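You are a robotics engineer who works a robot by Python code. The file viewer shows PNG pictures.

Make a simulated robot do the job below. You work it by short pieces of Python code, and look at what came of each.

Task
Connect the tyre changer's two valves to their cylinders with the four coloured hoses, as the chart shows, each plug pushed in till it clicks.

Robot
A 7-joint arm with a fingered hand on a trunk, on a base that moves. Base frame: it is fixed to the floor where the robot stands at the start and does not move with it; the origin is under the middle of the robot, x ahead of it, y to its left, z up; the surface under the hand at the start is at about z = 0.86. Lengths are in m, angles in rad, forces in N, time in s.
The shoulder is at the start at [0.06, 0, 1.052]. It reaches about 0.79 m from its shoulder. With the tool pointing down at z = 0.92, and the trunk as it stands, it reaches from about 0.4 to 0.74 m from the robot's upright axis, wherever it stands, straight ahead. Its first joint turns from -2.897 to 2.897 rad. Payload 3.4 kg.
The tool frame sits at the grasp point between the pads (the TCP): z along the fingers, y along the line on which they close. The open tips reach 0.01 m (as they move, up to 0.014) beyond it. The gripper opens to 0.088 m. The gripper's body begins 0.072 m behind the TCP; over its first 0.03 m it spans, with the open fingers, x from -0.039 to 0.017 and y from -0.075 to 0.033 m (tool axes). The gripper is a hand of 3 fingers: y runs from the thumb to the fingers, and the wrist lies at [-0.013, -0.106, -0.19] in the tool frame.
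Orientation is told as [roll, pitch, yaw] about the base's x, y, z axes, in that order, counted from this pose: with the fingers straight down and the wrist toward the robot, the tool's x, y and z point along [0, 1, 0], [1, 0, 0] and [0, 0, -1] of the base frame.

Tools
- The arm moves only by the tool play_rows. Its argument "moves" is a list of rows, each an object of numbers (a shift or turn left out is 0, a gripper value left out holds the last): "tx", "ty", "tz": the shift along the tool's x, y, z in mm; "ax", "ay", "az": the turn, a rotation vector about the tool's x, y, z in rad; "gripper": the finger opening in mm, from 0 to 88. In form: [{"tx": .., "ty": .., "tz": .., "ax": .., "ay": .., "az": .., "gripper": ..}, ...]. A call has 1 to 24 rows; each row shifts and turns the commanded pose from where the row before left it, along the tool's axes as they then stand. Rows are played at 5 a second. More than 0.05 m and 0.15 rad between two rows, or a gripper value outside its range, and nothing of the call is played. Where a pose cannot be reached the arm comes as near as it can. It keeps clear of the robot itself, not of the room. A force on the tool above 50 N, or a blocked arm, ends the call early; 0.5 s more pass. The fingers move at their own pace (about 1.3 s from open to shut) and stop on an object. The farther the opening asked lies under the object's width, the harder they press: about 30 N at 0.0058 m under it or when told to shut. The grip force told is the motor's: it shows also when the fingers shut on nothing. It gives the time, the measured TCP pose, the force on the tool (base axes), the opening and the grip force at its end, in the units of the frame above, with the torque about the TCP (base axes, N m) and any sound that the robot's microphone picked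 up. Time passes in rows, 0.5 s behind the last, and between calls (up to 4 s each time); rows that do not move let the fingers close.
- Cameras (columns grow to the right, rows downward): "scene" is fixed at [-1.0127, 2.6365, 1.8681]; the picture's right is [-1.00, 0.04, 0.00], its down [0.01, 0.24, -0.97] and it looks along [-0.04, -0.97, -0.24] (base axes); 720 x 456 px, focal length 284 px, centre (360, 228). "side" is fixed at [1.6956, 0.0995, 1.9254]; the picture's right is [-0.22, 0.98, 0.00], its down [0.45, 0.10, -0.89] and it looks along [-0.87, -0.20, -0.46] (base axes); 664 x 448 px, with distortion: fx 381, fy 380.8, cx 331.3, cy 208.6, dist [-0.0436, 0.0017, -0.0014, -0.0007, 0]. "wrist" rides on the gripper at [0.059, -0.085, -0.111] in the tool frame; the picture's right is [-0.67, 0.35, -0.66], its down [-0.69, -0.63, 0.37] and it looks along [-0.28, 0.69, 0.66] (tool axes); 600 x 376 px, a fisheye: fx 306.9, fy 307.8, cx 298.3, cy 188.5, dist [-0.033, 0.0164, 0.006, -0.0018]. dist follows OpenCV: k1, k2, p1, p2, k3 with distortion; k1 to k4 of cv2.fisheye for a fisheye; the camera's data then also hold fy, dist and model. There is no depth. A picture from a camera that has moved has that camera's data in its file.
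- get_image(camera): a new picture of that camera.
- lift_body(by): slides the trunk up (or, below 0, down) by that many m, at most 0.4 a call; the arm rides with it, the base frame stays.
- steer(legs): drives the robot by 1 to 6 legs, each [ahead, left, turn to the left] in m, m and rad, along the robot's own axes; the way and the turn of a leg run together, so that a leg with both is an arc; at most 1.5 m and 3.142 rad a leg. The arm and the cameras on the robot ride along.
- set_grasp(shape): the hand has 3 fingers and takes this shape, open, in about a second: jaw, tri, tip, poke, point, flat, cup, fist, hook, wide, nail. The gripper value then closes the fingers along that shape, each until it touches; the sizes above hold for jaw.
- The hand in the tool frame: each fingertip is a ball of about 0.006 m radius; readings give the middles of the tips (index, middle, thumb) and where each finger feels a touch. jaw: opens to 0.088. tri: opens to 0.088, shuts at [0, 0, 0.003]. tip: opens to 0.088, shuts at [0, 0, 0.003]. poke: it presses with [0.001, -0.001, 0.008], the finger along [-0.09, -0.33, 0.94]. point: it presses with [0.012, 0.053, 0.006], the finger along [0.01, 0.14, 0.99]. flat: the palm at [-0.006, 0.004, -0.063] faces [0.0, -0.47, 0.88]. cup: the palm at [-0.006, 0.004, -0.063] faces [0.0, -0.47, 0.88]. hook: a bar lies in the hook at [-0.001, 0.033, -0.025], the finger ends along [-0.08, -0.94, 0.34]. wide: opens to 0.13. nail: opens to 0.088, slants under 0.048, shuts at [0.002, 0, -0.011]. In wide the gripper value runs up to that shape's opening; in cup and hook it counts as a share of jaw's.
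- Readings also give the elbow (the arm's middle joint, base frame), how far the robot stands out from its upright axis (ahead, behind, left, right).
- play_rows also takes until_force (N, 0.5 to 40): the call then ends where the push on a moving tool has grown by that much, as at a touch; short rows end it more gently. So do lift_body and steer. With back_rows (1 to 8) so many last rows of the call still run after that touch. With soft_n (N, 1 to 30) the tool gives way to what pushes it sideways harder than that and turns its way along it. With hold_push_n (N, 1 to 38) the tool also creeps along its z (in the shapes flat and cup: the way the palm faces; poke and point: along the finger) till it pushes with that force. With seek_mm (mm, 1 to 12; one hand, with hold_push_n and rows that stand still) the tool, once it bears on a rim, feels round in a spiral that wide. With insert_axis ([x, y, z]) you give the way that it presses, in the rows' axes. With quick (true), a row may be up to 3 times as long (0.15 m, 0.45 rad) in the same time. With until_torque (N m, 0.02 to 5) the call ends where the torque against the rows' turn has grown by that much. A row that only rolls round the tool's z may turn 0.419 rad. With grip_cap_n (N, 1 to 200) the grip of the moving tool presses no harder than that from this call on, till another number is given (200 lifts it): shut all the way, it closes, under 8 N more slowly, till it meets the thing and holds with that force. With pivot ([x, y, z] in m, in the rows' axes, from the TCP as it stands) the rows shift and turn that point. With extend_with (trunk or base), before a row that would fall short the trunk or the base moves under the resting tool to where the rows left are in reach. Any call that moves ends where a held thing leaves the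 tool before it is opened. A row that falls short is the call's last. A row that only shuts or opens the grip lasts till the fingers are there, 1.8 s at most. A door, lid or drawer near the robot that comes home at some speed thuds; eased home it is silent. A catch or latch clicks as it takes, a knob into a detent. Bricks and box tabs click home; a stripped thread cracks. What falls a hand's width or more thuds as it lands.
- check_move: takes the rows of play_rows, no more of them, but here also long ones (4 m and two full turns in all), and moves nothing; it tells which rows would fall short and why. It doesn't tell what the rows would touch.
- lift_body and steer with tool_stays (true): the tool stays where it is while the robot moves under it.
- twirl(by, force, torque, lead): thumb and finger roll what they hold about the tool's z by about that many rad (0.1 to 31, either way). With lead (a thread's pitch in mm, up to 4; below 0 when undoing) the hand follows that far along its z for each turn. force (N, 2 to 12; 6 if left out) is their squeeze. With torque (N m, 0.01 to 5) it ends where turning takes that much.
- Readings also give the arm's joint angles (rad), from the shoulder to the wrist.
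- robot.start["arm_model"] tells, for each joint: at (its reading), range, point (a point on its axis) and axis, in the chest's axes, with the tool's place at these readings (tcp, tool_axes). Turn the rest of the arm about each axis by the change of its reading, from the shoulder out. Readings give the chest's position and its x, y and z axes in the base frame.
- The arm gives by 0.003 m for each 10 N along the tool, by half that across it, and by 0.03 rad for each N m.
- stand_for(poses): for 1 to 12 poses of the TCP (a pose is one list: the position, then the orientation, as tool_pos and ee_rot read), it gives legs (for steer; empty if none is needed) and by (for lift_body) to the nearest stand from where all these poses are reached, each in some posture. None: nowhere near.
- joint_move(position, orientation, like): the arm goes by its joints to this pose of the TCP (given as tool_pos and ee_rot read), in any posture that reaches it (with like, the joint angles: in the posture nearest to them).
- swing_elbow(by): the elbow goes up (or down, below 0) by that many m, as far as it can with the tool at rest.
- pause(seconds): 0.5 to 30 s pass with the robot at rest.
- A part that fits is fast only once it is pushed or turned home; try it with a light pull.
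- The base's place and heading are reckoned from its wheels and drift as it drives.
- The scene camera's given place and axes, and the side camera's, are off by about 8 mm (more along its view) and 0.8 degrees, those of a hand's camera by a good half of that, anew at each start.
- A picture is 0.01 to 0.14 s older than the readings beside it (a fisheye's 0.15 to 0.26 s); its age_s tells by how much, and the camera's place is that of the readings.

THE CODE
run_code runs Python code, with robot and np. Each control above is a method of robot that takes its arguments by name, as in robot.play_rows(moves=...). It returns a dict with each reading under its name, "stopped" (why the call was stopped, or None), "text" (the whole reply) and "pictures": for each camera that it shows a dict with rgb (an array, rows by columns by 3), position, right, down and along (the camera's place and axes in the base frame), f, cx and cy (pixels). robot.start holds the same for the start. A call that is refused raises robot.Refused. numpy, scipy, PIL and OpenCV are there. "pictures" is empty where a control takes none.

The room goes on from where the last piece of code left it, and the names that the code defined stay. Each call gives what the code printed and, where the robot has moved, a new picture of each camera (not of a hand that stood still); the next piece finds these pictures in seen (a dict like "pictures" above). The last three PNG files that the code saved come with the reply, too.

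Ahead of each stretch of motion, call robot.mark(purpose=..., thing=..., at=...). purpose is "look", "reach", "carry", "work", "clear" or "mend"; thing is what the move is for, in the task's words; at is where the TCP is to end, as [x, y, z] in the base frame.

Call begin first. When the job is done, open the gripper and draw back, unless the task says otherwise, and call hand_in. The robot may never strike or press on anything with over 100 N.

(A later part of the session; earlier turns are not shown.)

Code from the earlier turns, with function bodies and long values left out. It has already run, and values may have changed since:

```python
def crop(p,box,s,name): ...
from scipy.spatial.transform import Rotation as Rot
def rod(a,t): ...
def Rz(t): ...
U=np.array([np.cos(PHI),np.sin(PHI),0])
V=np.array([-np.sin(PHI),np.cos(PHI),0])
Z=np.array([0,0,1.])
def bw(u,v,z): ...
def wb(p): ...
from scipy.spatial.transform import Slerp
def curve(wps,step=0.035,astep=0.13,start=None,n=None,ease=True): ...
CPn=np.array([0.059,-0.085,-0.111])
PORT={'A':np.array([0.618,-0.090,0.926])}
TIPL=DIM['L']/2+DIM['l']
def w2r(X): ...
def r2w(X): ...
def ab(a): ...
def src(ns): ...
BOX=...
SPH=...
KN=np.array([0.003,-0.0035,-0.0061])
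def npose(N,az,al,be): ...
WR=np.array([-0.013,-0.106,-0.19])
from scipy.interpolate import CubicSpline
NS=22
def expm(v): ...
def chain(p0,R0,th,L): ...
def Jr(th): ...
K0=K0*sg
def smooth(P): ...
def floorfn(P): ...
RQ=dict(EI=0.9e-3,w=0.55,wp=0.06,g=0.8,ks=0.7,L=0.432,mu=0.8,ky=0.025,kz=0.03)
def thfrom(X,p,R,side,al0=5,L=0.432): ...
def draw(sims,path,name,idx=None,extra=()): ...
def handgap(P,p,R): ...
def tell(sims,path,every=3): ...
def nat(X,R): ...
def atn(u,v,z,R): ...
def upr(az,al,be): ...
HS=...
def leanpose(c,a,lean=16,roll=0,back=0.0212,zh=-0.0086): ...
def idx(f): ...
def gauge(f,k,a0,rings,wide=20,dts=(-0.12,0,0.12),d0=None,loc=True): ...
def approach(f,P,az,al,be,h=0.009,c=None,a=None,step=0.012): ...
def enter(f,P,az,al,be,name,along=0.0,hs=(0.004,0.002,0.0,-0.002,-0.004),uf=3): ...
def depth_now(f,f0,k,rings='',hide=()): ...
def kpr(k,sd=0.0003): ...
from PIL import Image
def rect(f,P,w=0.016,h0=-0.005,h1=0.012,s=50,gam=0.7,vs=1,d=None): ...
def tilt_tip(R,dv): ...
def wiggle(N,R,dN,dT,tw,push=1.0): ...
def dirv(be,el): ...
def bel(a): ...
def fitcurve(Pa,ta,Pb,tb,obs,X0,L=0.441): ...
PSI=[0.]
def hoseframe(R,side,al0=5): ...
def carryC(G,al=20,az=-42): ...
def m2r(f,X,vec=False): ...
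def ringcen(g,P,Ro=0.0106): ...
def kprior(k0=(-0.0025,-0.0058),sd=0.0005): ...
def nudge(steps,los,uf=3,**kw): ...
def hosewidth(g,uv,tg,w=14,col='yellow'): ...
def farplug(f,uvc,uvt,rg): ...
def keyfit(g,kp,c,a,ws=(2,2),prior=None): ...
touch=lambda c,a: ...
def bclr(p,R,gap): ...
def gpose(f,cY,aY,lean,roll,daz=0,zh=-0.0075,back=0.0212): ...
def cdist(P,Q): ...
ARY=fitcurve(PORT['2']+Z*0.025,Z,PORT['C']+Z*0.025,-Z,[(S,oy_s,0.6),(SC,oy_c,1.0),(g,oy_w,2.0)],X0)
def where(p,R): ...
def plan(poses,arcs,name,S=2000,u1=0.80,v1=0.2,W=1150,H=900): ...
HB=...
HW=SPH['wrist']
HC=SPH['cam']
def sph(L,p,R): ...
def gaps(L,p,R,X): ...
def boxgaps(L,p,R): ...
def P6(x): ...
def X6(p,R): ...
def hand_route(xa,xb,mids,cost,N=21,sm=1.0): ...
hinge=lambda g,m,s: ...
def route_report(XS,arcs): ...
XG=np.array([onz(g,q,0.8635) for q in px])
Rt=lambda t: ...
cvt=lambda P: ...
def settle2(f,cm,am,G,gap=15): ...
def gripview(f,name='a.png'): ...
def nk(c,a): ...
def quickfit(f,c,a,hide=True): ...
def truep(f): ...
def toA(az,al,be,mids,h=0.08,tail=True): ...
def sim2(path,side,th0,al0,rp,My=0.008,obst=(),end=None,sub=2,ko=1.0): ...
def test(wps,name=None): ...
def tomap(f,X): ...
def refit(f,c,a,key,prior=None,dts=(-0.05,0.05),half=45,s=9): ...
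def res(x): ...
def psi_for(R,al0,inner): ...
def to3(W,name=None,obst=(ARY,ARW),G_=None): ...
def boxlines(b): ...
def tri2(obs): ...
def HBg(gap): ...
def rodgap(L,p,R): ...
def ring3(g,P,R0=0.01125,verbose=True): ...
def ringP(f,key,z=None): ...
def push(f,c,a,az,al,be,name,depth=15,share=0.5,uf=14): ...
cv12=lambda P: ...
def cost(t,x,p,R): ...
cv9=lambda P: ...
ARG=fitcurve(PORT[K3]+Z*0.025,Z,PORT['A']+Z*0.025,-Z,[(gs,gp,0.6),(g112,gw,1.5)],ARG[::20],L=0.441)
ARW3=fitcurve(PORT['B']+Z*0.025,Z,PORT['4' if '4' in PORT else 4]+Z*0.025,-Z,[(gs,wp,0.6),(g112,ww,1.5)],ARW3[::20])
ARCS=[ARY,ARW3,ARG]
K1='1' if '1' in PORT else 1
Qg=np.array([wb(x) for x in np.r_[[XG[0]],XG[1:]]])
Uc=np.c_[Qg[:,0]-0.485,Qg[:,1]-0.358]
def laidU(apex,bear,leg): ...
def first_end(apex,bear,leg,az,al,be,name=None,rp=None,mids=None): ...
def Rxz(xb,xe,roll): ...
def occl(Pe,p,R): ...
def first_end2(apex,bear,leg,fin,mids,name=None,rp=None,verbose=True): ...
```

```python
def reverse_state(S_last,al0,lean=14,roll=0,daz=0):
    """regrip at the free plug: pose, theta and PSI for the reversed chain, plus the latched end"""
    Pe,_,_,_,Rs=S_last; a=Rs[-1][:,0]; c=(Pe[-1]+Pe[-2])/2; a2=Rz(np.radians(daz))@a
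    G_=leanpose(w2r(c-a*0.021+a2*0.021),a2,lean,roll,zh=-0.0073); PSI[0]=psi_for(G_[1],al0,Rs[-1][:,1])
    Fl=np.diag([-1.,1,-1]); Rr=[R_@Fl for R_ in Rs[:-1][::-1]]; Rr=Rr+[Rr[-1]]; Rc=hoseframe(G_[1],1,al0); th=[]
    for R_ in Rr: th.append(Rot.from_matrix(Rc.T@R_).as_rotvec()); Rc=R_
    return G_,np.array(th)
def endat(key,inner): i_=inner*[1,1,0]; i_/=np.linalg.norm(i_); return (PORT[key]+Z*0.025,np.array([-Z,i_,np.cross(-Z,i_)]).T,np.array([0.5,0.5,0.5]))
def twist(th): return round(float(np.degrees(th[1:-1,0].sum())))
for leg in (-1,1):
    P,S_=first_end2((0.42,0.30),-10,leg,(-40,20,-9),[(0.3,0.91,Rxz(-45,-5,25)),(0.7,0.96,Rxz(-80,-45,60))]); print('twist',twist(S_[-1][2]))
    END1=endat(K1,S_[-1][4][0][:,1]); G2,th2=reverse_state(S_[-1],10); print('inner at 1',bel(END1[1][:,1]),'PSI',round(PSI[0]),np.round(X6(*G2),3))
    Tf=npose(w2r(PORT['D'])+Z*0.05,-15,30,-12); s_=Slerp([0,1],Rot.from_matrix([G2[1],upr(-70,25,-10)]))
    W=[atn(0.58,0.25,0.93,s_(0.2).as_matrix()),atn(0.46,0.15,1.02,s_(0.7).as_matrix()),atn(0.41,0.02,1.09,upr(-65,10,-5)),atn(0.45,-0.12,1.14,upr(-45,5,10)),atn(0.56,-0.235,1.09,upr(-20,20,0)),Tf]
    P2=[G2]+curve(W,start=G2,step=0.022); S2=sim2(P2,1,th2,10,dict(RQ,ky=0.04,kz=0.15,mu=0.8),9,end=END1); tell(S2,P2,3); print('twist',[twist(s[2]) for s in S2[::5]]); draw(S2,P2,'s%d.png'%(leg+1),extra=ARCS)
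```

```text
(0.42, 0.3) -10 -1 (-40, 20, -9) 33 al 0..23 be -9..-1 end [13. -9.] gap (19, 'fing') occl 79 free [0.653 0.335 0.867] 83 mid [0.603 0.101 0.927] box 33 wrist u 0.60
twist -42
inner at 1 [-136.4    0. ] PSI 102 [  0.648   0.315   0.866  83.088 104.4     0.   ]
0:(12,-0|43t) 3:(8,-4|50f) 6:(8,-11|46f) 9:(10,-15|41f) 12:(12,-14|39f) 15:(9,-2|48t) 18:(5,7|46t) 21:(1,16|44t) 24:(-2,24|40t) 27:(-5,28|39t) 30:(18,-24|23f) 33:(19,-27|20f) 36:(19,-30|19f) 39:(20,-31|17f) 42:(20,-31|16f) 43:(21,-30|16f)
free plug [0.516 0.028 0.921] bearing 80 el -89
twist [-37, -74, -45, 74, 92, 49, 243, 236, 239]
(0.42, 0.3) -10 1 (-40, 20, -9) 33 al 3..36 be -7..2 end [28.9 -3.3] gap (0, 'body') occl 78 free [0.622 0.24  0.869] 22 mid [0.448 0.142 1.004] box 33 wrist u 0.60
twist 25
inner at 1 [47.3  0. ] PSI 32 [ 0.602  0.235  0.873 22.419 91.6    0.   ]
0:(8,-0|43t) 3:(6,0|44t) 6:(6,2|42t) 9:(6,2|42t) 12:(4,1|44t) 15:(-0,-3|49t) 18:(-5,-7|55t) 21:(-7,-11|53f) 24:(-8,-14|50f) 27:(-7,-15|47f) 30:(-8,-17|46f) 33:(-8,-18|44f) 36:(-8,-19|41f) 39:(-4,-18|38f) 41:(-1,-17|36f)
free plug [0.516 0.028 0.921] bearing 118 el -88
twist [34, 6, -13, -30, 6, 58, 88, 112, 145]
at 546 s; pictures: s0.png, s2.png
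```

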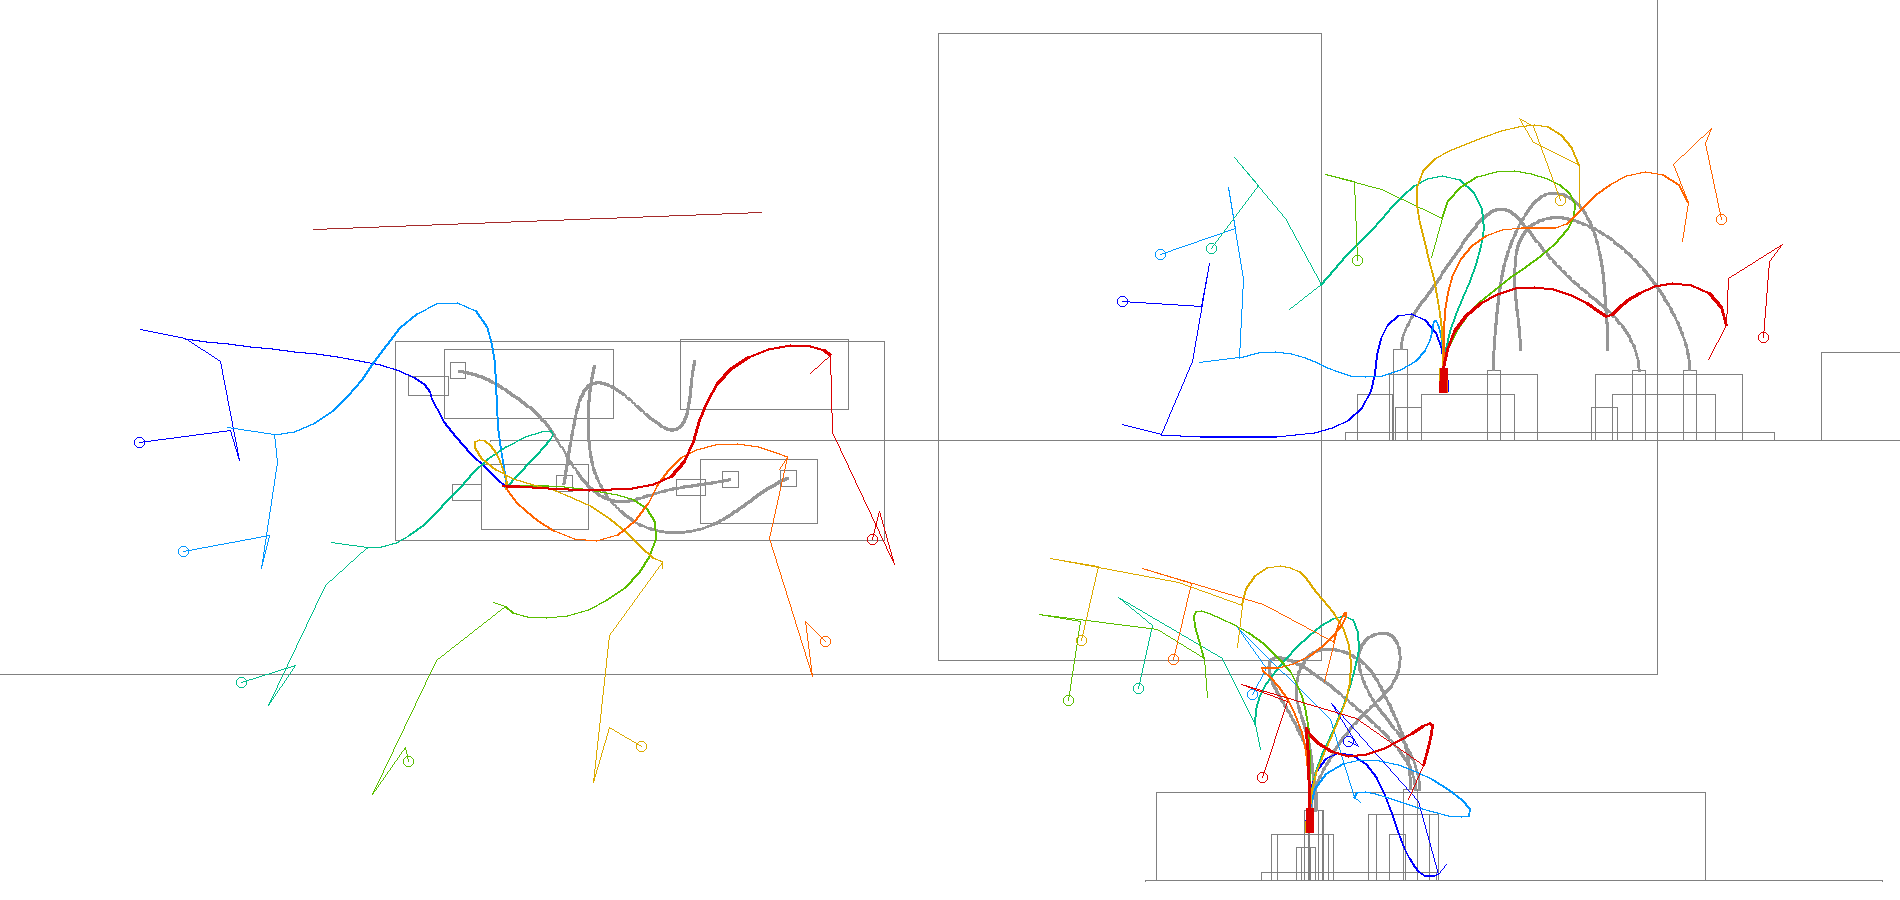

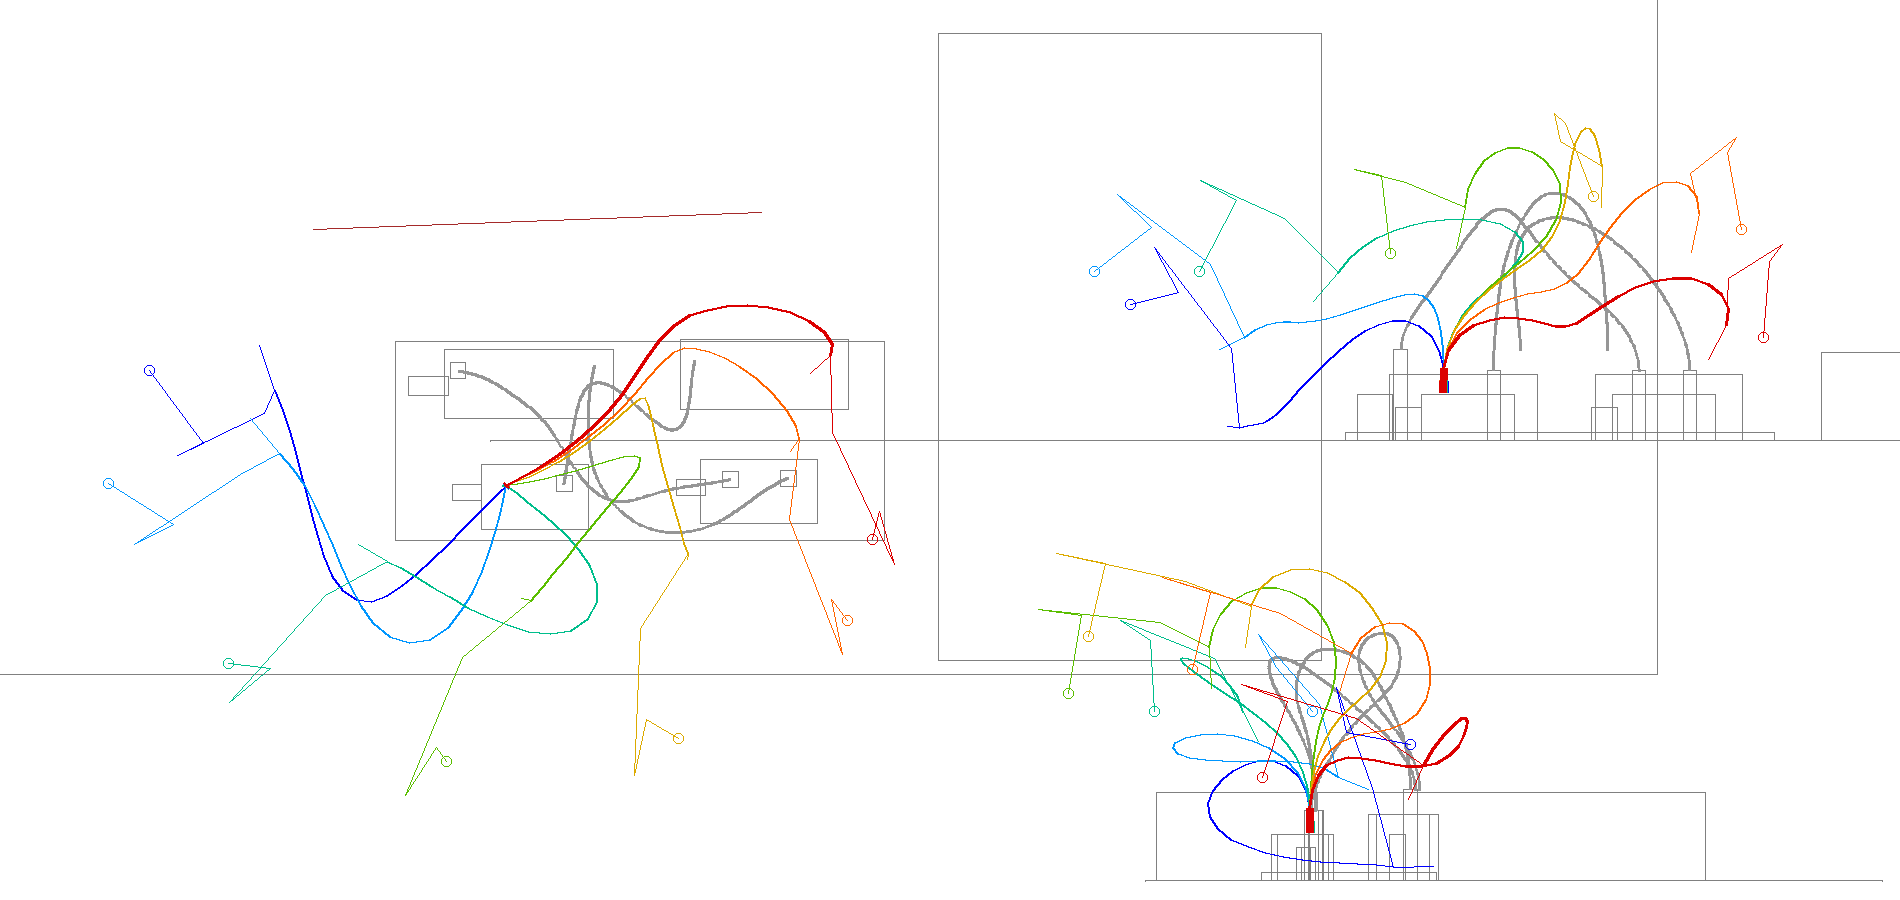

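```python
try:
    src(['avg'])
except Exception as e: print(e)
ps=robot.get_image(camera='side')['pictures']['side']
Image.fromarray(ps['rgb']).resize((1328,896),Image.LANCZOS).save('s.png')
crop(ps,(200,160,440,330),6,'s2.png')
pw=robot.get_image(camera='wrist')['pictures']['wrist']
Image.fromarray(pw['rgb']).resize((1200,752),Image.LANCZOS).save('w.png')
```

```text
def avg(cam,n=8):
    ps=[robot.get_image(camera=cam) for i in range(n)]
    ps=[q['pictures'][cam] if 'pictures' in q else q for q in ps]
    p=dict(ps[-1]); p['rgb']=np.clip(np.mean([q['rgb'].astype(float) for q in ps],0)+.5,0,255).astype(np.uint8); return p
at 546 s; pictures: s.png, s2.png, w.png
```

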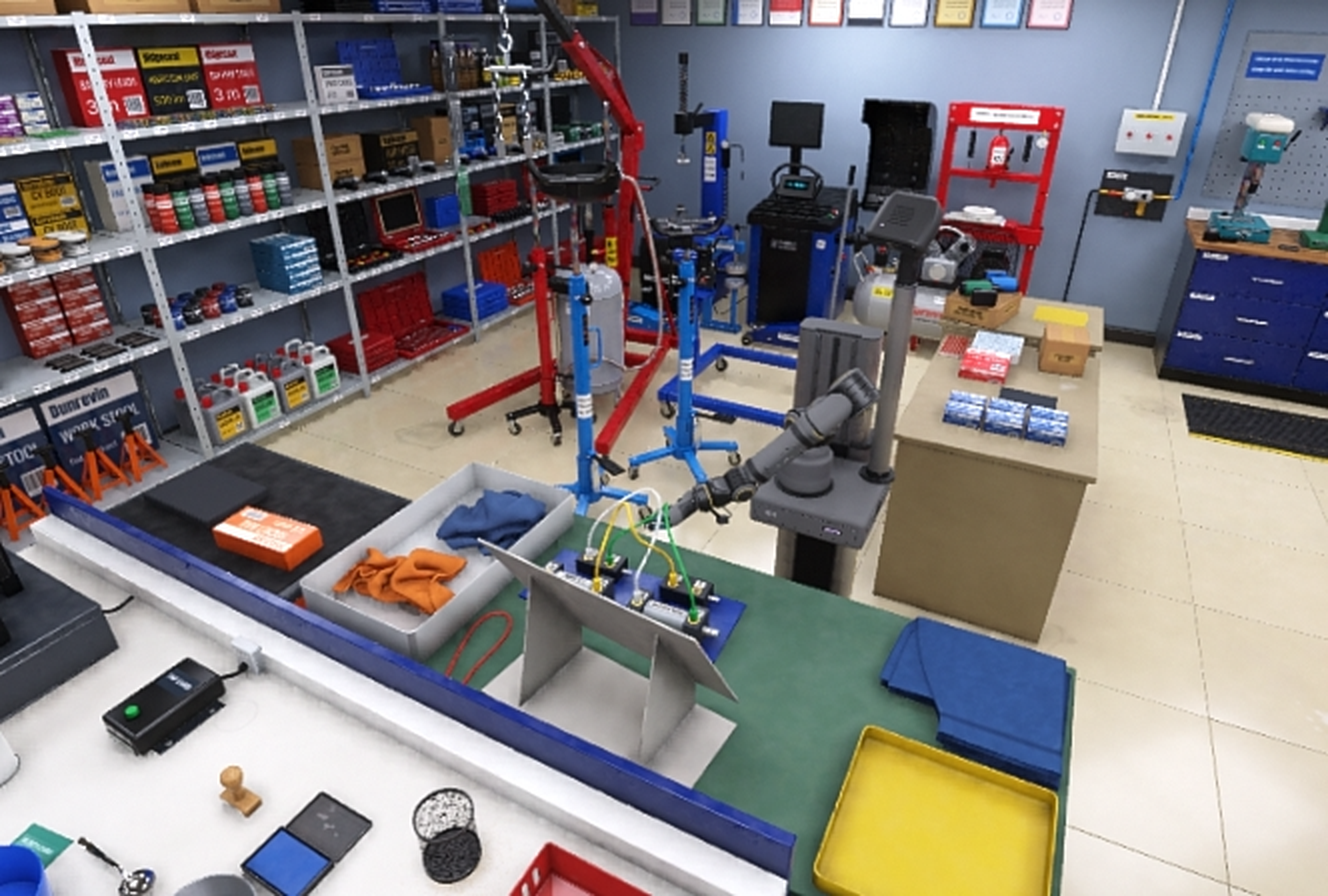

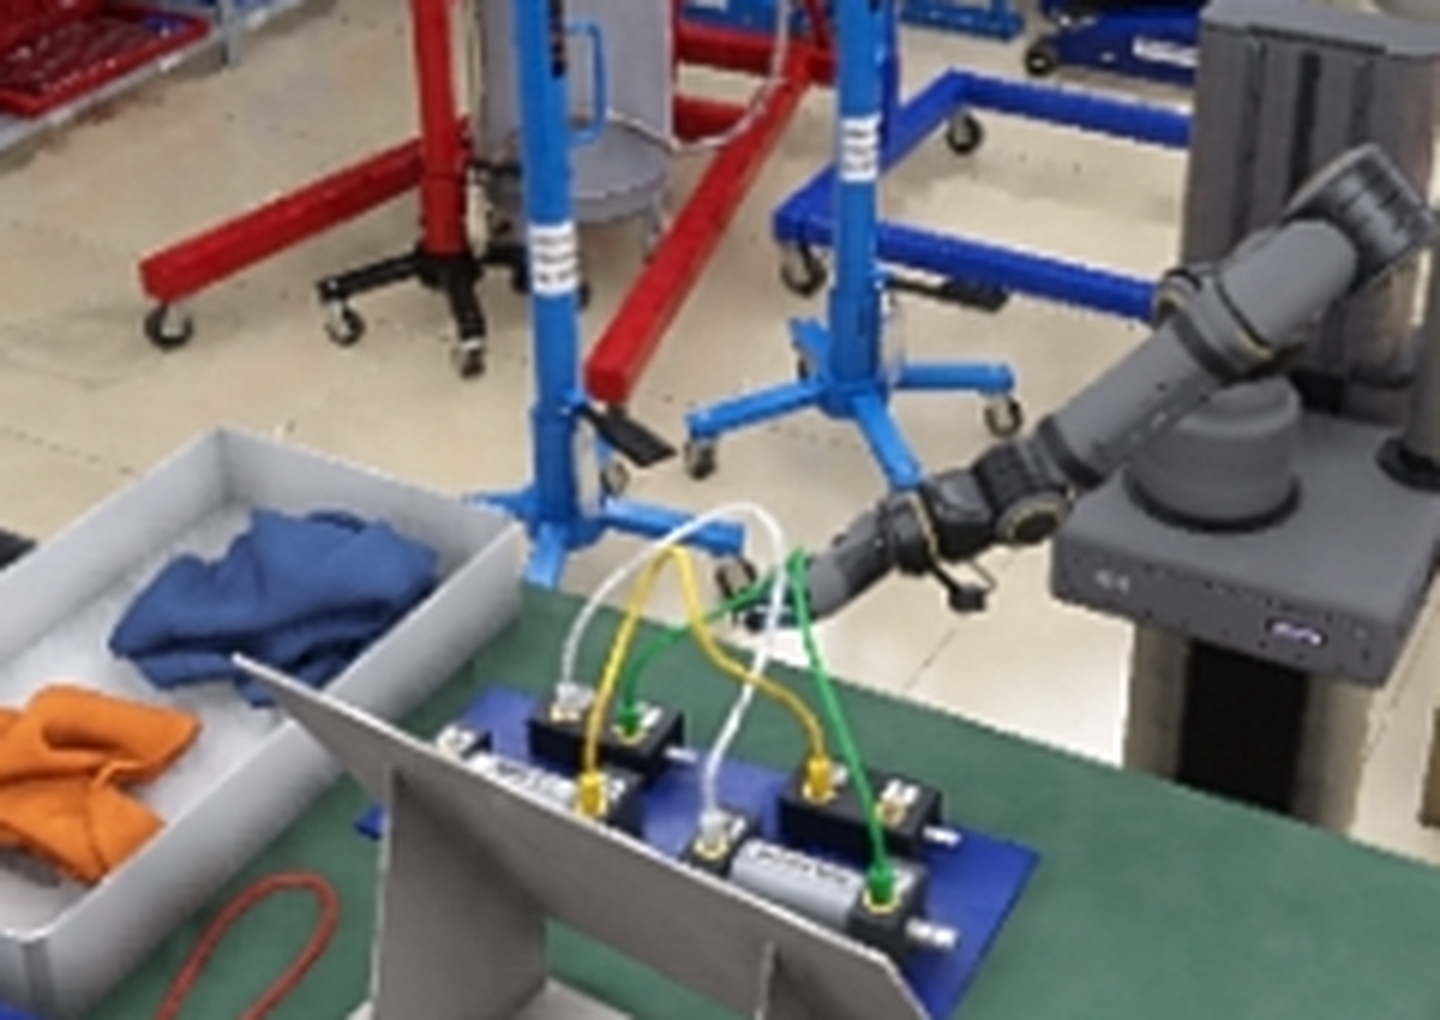

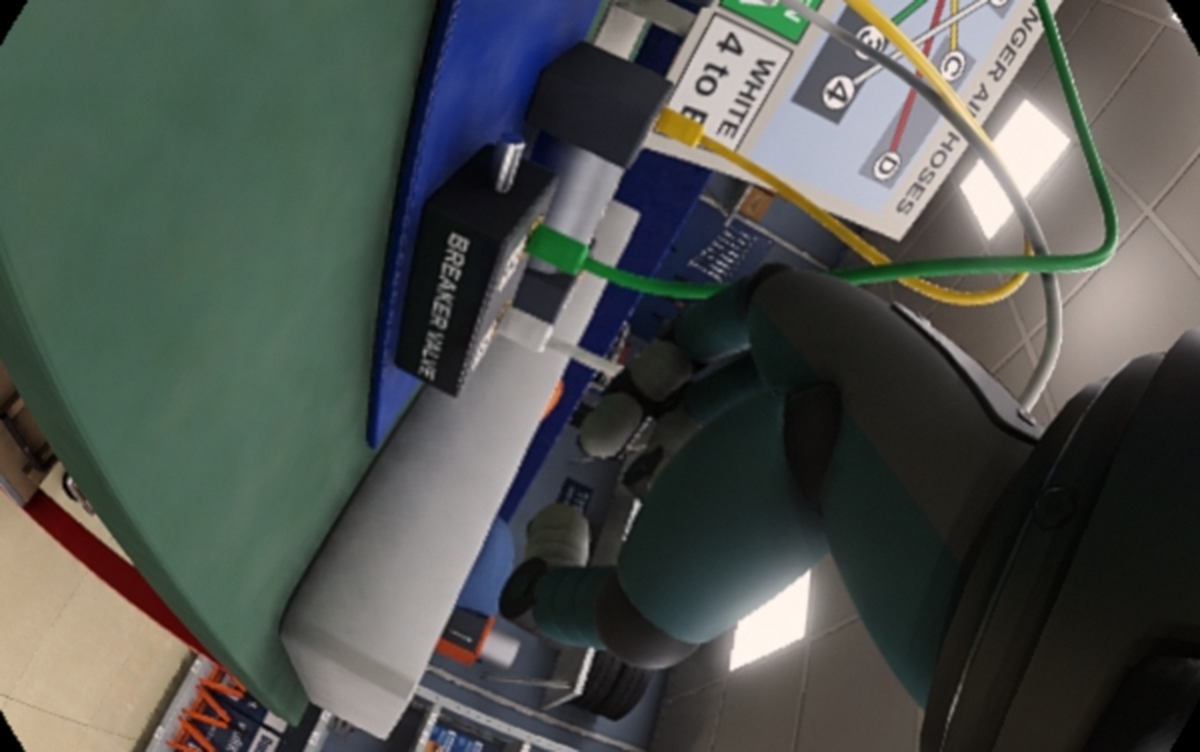

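```python
import time
BOX['rCD']=((0.606,0.624),(-0.312,-0.275),(0.8895,0.9065))
BOX['plugB']=((0.617,0.631),(-0.058,-0.044),(0.86,0.952)); BOX['plugC']=((0.621,0.635),(-0.147,-0.133),(0.86,0.952))
for n,X in zip('YWG',ARCS): print(n,len(X),np.round([wb(q) for q in X[::max(1,len(X)//12)]],3).tolist(), np.linalg.norm(np.diff(X,axis=0),axis=1).sum())
print({k:[(np.round(x,3).tolist(),r) for x,r in L] for k,L in SPH.items()})
print(len(HB),len(HC),len(HW),len(HS),KN,WR,CPn,TIPL)
ALLA=np.concatenate(ARCS)
def tab(key,azs,als,be=0,h=0.031):
    for al in als:
        out=[]
        for az in azs:
            p,R=npose(w2r(PORT[key])+Z*h,az,al,be)
            out.append('%4d: b%3d c%3d w%3d|a%3d'%(az,boxgaps(HB[2:],p,R).min()*1e3,boxgaps(HC,p,R).min()*1e3,boxgaps(HW,p,R).min()*1e3,gaps(HB+HC+HW,p,R,ALLA).min()*1e3))
        print('al',al,' '.join(out))
for be in (0,-10):
    print('D be',be); tab('D',(-35,-25,-15,-5,5,15),(5,15,25,35,45),be)
for be in (0,10):
    print('1 be',be); tab(K1,(-45,-30,-15,0,15,30),(5,15,25,35),be)
```

```text
Y 241 [[0.518, -0.023, 0.931], [0.527, -0.025, 0.966], [0.546, -0.028, 0.998], [0.569, -0.032, 1.027], [0.595, -0.039, 1.052], [0.608, -0.052, 1.083], [0.6, -0.074, 1.109], [0.576, -0.101, 1.107], [0.566, -0.122, 1.082], [0.578, -0.133, 1.048], [0.6, -0.136, 1.018], [0.62, -0.139, 0.987], [0.628, -0.14, 0.952]] 0.44207158316227935
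W 241 [[0.624, -0.051, 0.952], [0.612, -0.048, 0.986], [0.587, -0.046, 1.014], [0.56, -0.046, 1.039], [0.531, -0.05, 1.063], [0.503, -0.066, 1.081], [0.48, -0.094, 1.087], [0.475, -0.128, 1.074], [0.482, -0.158, 1.053], [0.497, -0.182, 1.028], [0.511, -0.201, 0.999], [0.52, -0.217, 0.967], [0.523, -0.224, 0.93]] 0.4483532052747415
G 241 [[0.522, -0.172, 0.93], [0.52, -0.162, 0.965], [0.516, -0.138, 0.994], [0.511, -0.11, 1.017], [0.503, -0.085, 1.042], [0.505, -0.061, 1.071], [0.523, -0.039, 1.093], [0.553, -0.02, 1.092], [0.579, -0.001, 1.072], [0.595, 0.018, 1.045], [0.608, 0.038, 1.016], [0.616, 0.059, 0.986], [0.619, 0.071, 0.952]] 0.4449665618504095
{'cam': [([0.06, -0.092, -0.12], 0.021), ([0.06, -0.108, -0.142], 0.021), ([0.04, -0.11, -0.15], 0.018)], 'body': [([-0.011, 0.005, -0.087], 0.028), ([-0.011, -0.048, -0.087], 0.029), ([-0.011, -0.055, -0.115], 0.035)], 'wrist': [([-0.013, -0.08, -0.145], 0.045), ([-0.013, -0.106, -0.19], 0.055)], 'thumb': [([0.002, -0.03, -0.03], 0.013), ([0.0, -0.033, -0.055], 0.018)], 'fing': [([0.004, 0.027, -0.035], 0.011), ([0.0, 0.025, -0.06], 0.014)]}
14 3 2 17 [ 0.003  -0.0035 -0.0061] [-0.013 -0.106 -0.19 ] [ 0.059 -0.085 -0.111] 0.025015497162698526
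D be 0
al 5  -35: b 16 c -4 w 24|a -8  -25: b 21 c 20 w 35|a 10  -15: b 20 c 10 w  5|a 11   -5: b 21 c-16 w-12|a 15    5: b 13 c-21 w-14|a 23   15: b  2 c-21 w-14|a 35
al 15  -35: b 25 c  8 w 42|a  1  -25: b 25 c 26 w 50|a 19  -15: b 25 c 12 w 28|a 20   -5: b 25 c-15 w 17|a 23    5: b 26 c-21 w 16|a 31   15: b 19 c-21 w 15|a 41
al 25  -35: b 28 c 29 w 61|a 14  -25: b 28 c 40 w 68|a 30  -15: b 28 c 15 w 53|a 31   -5: b 28 c -5 w 42|a 34    5: b 28 c-15 w 37|a 40   15: b 28 c-15 w 37|a 47
al 35  -35: b 29 c 45 w 79|a 31  -25: b 29 c 53 w 79|a 44  -15: b 29 c 30 w 68|a 44   -5: b 29 c 12 w 60|a 46    5: b 29 c  6 w 57|a 50   15: b 29 c  6 w 56|a 54
al 45  -35: b 29 c 61 w 98|a 42  -25: b 29 c 62 w 89|a 59  -15: b 29 c 43 w 81|a 58   -5: b 29 c 31 w 76|a 59    5: b 29 c 28 w 74|a 61   15: b 29 c 28 w 73|a 62
D be -10
al 5  -35: b  7 c-14 w 15|a-10  -25: b 16 c  6 w 26|a  9  -15: b 15 c  6 w -5|a 12   -5: b 16 c -6 w-30|a 17    5: b  6 c-21 w-32|a 26   15: b -6 c-21 w-32|a 38
al 15  -35: b 20 c -9 w 31|a -2  -25: b 20 c  8 w 39|a 16  -15: b 20 c 23 w 13|a 21   -5: b 21 c -5 w  0|a 25    5: b 18 c-21 w -1|a 33   15: b 10 c-21 w -1|a 43
al 25  -35: b 24 c 12 w 49|a  8  -25: b 24 c 20 w 55|a 25  -15: b 24 c 27 w 36|a 32   -5: b 24 c -2 w 27|a 36    5: b 25 c-21 w 23|a 42   15: b 26 c-21 w 22|a 50
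al 35  -35: b 27 c 29 w 66|a 21  -25: b 27 c 38 w 69|a 36  -15: b 27 c 33 w 55|a 45   -5: b 27 c  8 w 46|a 48    5: b 27 c -5 w 42|a 52   15: b 27 c -9 w 42|a 58
al 45  -35: b 29 c 42 w 82|a 24  -25: b 29 c 52 w 79|a 44  -15: b 29 c 48 w 68|a 59   -5: b 29 c 28 w 62|a 60    5: b 29 c 14 w 59|a 64   15: b 29 c 12 w 58|a 67
1 be 0
al 5  -45: b 20 c  8 w 58|a 41  -30: b 20 c  8 w 59|a 36  -15: b 20 c  8 w 58|a 28    0: b 14 c  8 w 54|a 19   15: b  6 c  8 w 53|a 10   30: b  0 c  2 w 39|a  2
al 15  -45: b 24 c 29 w 82|a 41  -30: b 24 c 29 w 82|a 36  -15: b 23 c 29 w 82|a 28    0: b 15 c 29 w 77|a 19   15: b  7 c 29 w 66|a 10   30: b  3 c 22 w 55|a  3
al 25  -45: b 27 c 51 w 98|a 40  -30: b 27 c 51 w100|a 35  -15: b 24 c 51 w 96|a 27    0: b 16 c 51 w 86|a 18   15: b  9 c 51 w 77|a 10   30: b  6 c 32 w 73|a  1
al 35  -45: b 28 c 73 w107|a 39  -30: b 28 c 73 w107|a 34  -15: b 24 c 73 w102|a 26    0: b 17 c 73 w 94|a 17   15: b 12 c 68 w 86|a 10   30: b 10 c 46 w 79|a-23
1 be 10
al 5  -45: b 24 c 24 w 72|a 41  -30: b 23 c 24 w 72|a 36  -15: b 20 c 24 w 72|a 29    0: b 16 c 24 w 71|a 20   15: b  8 c 24 w 62|a 11   30: b  3 c 10 w 50|a  3
al 15  -45: b 27 c 45 w 94|a 40  -30: b 27 c 45 w 95|a 35  -15: b 24 c 45 w 94|a 28    0: b 17 c 45 w 83|a 19   15: b 10 c 45 w 73|a 11   30: b  7 c 20 w 67|a  4
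al 25  -45: b 28 c 67 w103|a 39  -30: b 28 c 67 w105|a 35  -15: b 25 c 67 w101|a 27    0: b 18 c 67 w 92|a 18   15: b 13 c 64 w 84|a 11   30: b 11 c 34 w 78|a -8
al 35  -45: b 28 c 89 w111|a 38  -30: b 28 c 89 w112|a 32  -15: b 25 c 89 w108|a 25    0: b 19 c 81 w 98|a 17   15: b 16 c 73 w 90|a  4   30: b 15 c 51 w 83|a-33
at 546 s; pictures: none, as the robot has not moved
```

```python
TRI=np.tril(np.ones((NS+2,NS+1)),-1)[:,:,None,None]
def kin(p0,R0,th,L):
    P,Rs=chain(p0,R0,th,L); A=Rs@Jr(th)
    J=(np.cross(A.transpose(0,2,1)[None],(P[:,None]-P[None,:NS+1])[:,:,None,:])*TRI).reshape(NS+2,-1,3); return P,Rs,A,J
def segseg(P,Q):
    d1=np.diff(P,axis=0)[:,None]; d2=np.diff(Q,axis=0)[None]; r=P[:-1,None]-Q[None,:-1]
    a=(d1*d1).sum(2); e=(d2*d2).sum(2); f=(d2*r).sum(2); c=(d1*r).sum(2); b=(d1*d2).sum(2); den=np.maximum(a*e-b*b,1e-14)
    s=np.clip((b*f-c*e)/den,0,1); t=np.clip((b*s+f)/e,0,1); s=np.clip((b*t-c)/a,0,1); D=r+d1*s[...,None]-d2*t[...,None]; return s,t,D,np.linalg.norm(D,axis=2)
def mkobs(X,L=0.432):
    s_=np.r_[0,np.cumsum(np.linalg.norm(np.diff(X,axis=0),axis=1))]; L=s_[-1]; Q=CubicSpline(s_,X)(np.linspace(0,L,NS+1)); D=np.diff(Q,axis=0); L=np.linalg.norm(D,axis=1).sum(); D/=np.linalg.norm(D,axis=1)[:,None]
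    R0=np.array([Z,U,V]).T; Rc=R0.copy(); th=[]
    for d in list(D)+[-Z]:
        dl=Rc.T@d; ax=np.cross([1,0,0],dl); v=ax/max(np.linalg.norm(ax),1e-9)*np.arccos(np.clip(dl[0],-1,1)); th.append(v); Rc=Rc@expm(v)
    th=np.array(th); P,Rs=chain(Q[0],R0,th,L); return dict(p0=Q[0],R0=R0,th=th,t0=th.copy(),L=L,end=(P[NS],Rs[-1],np.array([.5,.5,.5])),wn=np.zeros(NS+2),P=P)
def lerp(A,i,s): return A[i]*(1-s)+A[i+1]*s
def msolve(rods,C,RR,anch,fric,it=25,RC=0.0095,KC=250,self_c=True):
    n=3*(NS+1); act=[0]+[k for k in range(1,len(rods)) if rods[k].get('on')]
    for k in range(it):
        K={j:kin(rods[j]['p0'],rods[j]['R0'],rods[j]['th'],rods[j]['L']) for j in act}; P=K[0][0]; J=K[0][3]; con=[]
        for j in range(1,len(rods)):
            Q=K[j][0] if j in K else rods[j]['P']; s,t,D,d=segseg(P,Q); ii=np.argwhere(d<RC+0.0005)
            if len(ii) and j not in act: act.append(j); rods[j]['on']=1; K[j]=kin(rods[j]['p0'],rods[j]['R0'],rods[j]['th'],rods[j]['L'])
            con+=[(j,a,b,s[a,b],t[a,b],D[a,b]/d[a,b],RC-d[a,b]) for a,b in ii]
        if self_c:
            s,t,D,d=segseg(P,P); con+=[(0,a,b,s[a,b],t[a,b],D[a,b]/d[a,b],RC-d[a,b]) for a,b in np.argwhere((d<RC+0.0005)&np.triu(np.ones(d.shape,bool),4))]
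        off={j:i*n for i,j in enumerate(act)}; N=n*len(act); H=np.zeros((N,N)); g=np.zeros(N)
        for j in act:
            r=rods[j]; Pj,Rs,A,Jj=K[j]; o=slice(off[j],off[j]+n); Hj=np.diag(r['Kd'].ravel()*1.0); gq=(r['Kd']*(r['th']-r['t0'])).ravel(); F=np.zeros((NS+2,3)); F[:,2]-=r['wn']
            if j==0:
                pen,nrm=floorfn(Pj)
                for i in np.nonzero(pen>-0.0002)[0]:
                    if i==0 or (r['end'] is not None and i>=NS): continue
                    Jn=Jj[i]@nrm[i]; F[i]+=nrm[i]*300*max(pen[i],0); Hj+=300*np.outer(Jn,Jn)
                for i,(xa,fm) in anch.items():
                    dx=(Pj[i]-xa)*[1,1,0]; kk=fm/np.sqrt(dx@dx+0.001**2); F[i]-=kk*dx; Hj+=kk*Jj[i][:,:2]@Jj[i][:,:2].T
                if len(C):
                    d1=np.diff(Pj,axis=0); s=np.clip(((C[None]-Pj[:-1,None])*d1[:,None]).sum(2)/(d1*d1).sum(1)[:,None],0,1); D=Pj[:-1,None]+d1[:,None]*s[...,None]-C[None]; d=np.linalg.norm(D,axis=2); pp=RR[None]+0.004-d; pp[:1]=-1
                    for a in np.nonzero(pp.max(1)>-0.0005)[0]:
                        b=pp[a].argmax(); nn=D[a,b]/d[a,b]; Jn=lerp(Jj,a,s[a,b])@nn; gq=gq-Jn*KC*max(pp[a,b],0); Hj+=KC*np.outer(Jn,Jn)
            if r['end'] is not None:
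                end=r['end']; e=Pj[NS]-end[0]; F[NS]-=600*e; Hj+=600*Jj[NS]@Jj[NS].T; Aw=A.transpose(0,2,1).reshape(-1,3); r['Fend']=600*e
                er=Rot.from_matrix(Rs[-1]@end[1].T).as_rotvec(); Ke=end[1]@np.diag(end[2])@end[1].T; gq=gq+Aw@(Ke@er); Hj+=Aw@Ke@Aw.T
            H[o,o]+=Hj; g[o]+=gq-np.einsum('ijk,ik->j',Jj,F)
        def rel(j,a,b,s,t):
            G=np.zeros((N,3)); G[:n]+=lerp(J,a,s); G[off[j]:off[j]+n]-=lerp(K[j][3],b,t); return G
        for j,a,b,s,t,nn,pen in con:
            Jn=rel(j,a,b,s,t)@nn; g-=Jn*KC*max(pen,0); H+=KC*np.outer(Jn,Jn)
        for j,a,b,s,t,nn,d0,fm in fric:
            G=rel(j,a,b,s,t); Tm=np.eye(3)-np.outer(nn,nn); dx=Tm@(lerp(P,a,s)-lerp(K[j][0],b,t)-d0); kk=fm/np.sqrt(dx@dx+0.0007**2); g+=G@(kk*dx); H+=kk*G@Tm@G.T
        dq=-np.linalg.solve(H+np.eye(N)*0.02,g); m=max(np.abs(K[j][3].transpose(0,2,1)@dq[off[j]:off[j]+n]).max() for j in act); dq*=min(1,0.006/max(m,1e-9),0.15/np.abs(dq).max())
        for j in act: rods[j]['th']=rods[j]['th']+dq[off[j]:off[j]+n].reshape(-1,3)
        if m<8e-5: break
    for j in act: rods[j]['P'],rods[j]['Rs']=chain(rods[j]['p0'],rods[j]['R0'],rods[j]['th'],rods[j]['L'])
    return con
def kd(rp,L): Kd=np.tile(np.array([rp['g'],1,1])*rp['EI']/(L/NS),(NS+1,1)); Kd[[0,-1]]*=1.6; return Kd
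def sim3(path,side,th0,al0,rp,My=0.008,end=None,obs=None,ds=0.005,muh=0.5,hand=True,it=20):
    l=rp['L']/NS; wn=np.r_[0,np.full(NS,rp['w']*l),0.]; wn[-2:]+=rp['wp']/2
    red=dict(th=th0.copy(),t0=np.c_[np.zeros((NS+1,2)),K0*rp['ks']],L=rp['L'],wn=wn,end=end,Kd=kd(rp,rp['L'])); red['Kd'][0]=[rp['g']*rp['EI']/0.02,rp['ky'],rp['kz']]
    rods=[red]+[dict(o,Kd=kd(rp,o['L'])) for o in (obs or OBS0)]; out=[]; con=[]; prev=path[0]; Pprev=None
    for (pb,Rb2) in path:
        pa,Ra=prev; ns=max(1,int(np.ceil(max(np.linalg.norm(pb+Rb2@KN-pa-Ra@KN),0.2*Rot.from_matrix(Ra.T@Rb2).magnitude())/ds))); sl=Slerp([0,1],Rot.from_matrix([Ra,Rb2])); prev=(pb,Rb2)
        for t in np.arange(1,ns+1)/ns:
            p,R=pa+(pb-pa)*t,sl(t).as_matrix(); p0n=r2w(p+R@KN); R0n=hoseframe(R,side,al0)
            C=np.array([r2w(p+R@x) for x,r in HS]) if hand else np.zeros((0,3)); RR=np.array([r for x,r in HS])
            if Pprev is None: Pprev=chain(p0n,R0n,red['th'],rp['L'])[0]; red['P']=Pprev
            else:
                # keep the hose where it was while the grip moves on
                Q=Pprev+(p0n-Pprev[0])*np.clip(1-np.arange(NS+2)/6,0,1)[:,None]; Rc=R0n; th=[]
                for i in range(NS+1):
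                    d=Q[i+1]-Q[i]; d/=np.linalg.norm(d); Ro=red['Rs'][i]; ax=np.cross(Ro[:,0],d); Rn=expm(ax)@Ro; th.append(Rc.T@Rn); Rc=Rn
                red['th']=Rot.from_matrix(np.array(th)).as_rotvec()
            pen,_=floorfn(Pprev); wl=rp['w']*l; an={i:(Pprev[i],rp['mu']*max(300*pen[i],0.3*wl)) for i in np.nonzero(pen>-0.0005)[0] if i>0 and not(end is not None and i>=NS)}
            fr=[(j,a,b,s,t_,nn,lerp(Pprev,a,s)-lerp(rods[j]['P'],b,t_),muh*250*pen_) for j,a,b,s,t_,nn,pen_ in con if pen_>0]
            for rep in range(4):
                red['p0'],red['R0']=p0n,hoseframe(R,side,al0); con=msolve(rods,C,RR,an,fr,it=it); Rs=red['Rs']; albe=ab(R.T@(-Rs[0][:,0])); dy=np.degrees(My/rp['ky']); dv=albe[0]-al0
                if abs(dv)<=dy+0.5: break
                al0=albe[0]-np.sign(dv)*dy; red['th'][0]=Rot.from_matrix(hoseframe(R,side,al0).T@Rs[0]).as_rotvec()
            Pprev=red['P']
        out.append((red['P'].copy(),albe,red['th'].copy(),al0,red['Rs'].copy(),[dict(r) for r in rods[1:]],np.linalg.norm(red.get('Fend',0))))
    return out
OBS0=[mkobs(X) for X in ARCS]; print([np.round(np.linalg.norm(o['P'][NS]-X[-1])*1e3,1) for o,X in zip(OBS0,ARCS)])
RP3=dict(RQ,ky=0.04,kz=0.15,mu=0.8)
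def pathD(apex,bear,leg,fin=(-22,22,-8),uf=0.405,zc=0.955):
    X,a=laidU(apex,bear,leg); PSI[0]=0; G_=leanpose(w2r(X[0]+a*0.021),a,14,0,zh=-0.0073); side=1 if leg>0 else -1; th_=thfrom(X,*G_,side,al0=12); N0=wb(X[0])
    W=[(G_[0]+Z*0.015,G_[1]),atn(N0[0]-0.02,N0[1]-0.03,0.925,Rxz(-45,-5,25)),atn((N0[0]+uf)/2-0.02,0.17,zc,Rxz(-85,-35,55)),atn(uf+0.01,0.04,zc,upr(-25,35,-25)),atn(uf,-0.12,zc,upr(-35,25,-10)),atn(uf+0.04,-0.24,zc+0.03,upr(-32,25,-8)),atn(0.55,-0.275,1.005,upr(-25,24,-8)),npose(w2r(PORT['D'])+Z*0.07,*fin),npose(w2r(PORT['D'])+Z*0.031,*fin)]
    return [G_]+curve(W,start=G_,step=0.03),side,th_
t0=time.time(); P_,sd_,th_=pathD((0.42,0.30),-10,1); S_=sim3(P_,sd_,th_,12,RP3,ds=0.012); print(time.time()-t0,len(P_)); tell(S_,P_); draw(S_,P_,'a.png',extra=[o['P'] for o in S_[-1][5]])
```

```text
[np.float64(0.7), np.float64(0.2), np.float64(0.2)]
8.69553279876709 51
0:(11,1|15f) 3:(4,1|45f) 6:(3,-1|48t) 9:(4,-2|49t) 12:(7,-3|48f) 15:(9,-4|45f) 18:(12,-6|41f) 21:(14,-7|37f) 24:(18,-8|32f) 27:(31,-8|18f) 30:(44,-6|4f) 33:(43,-6|3b) 36:(44,-6|1b) 39:(44,-6|0b) 42:(46,-6|0b) 45:(47,-9|1f) 48:(47,-9|-1b) 50:(49,-6|-1b)
free plug [0.489 0.067 0.9  ] bearing 103 el -24
at 546 s; pictures: a.png
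```

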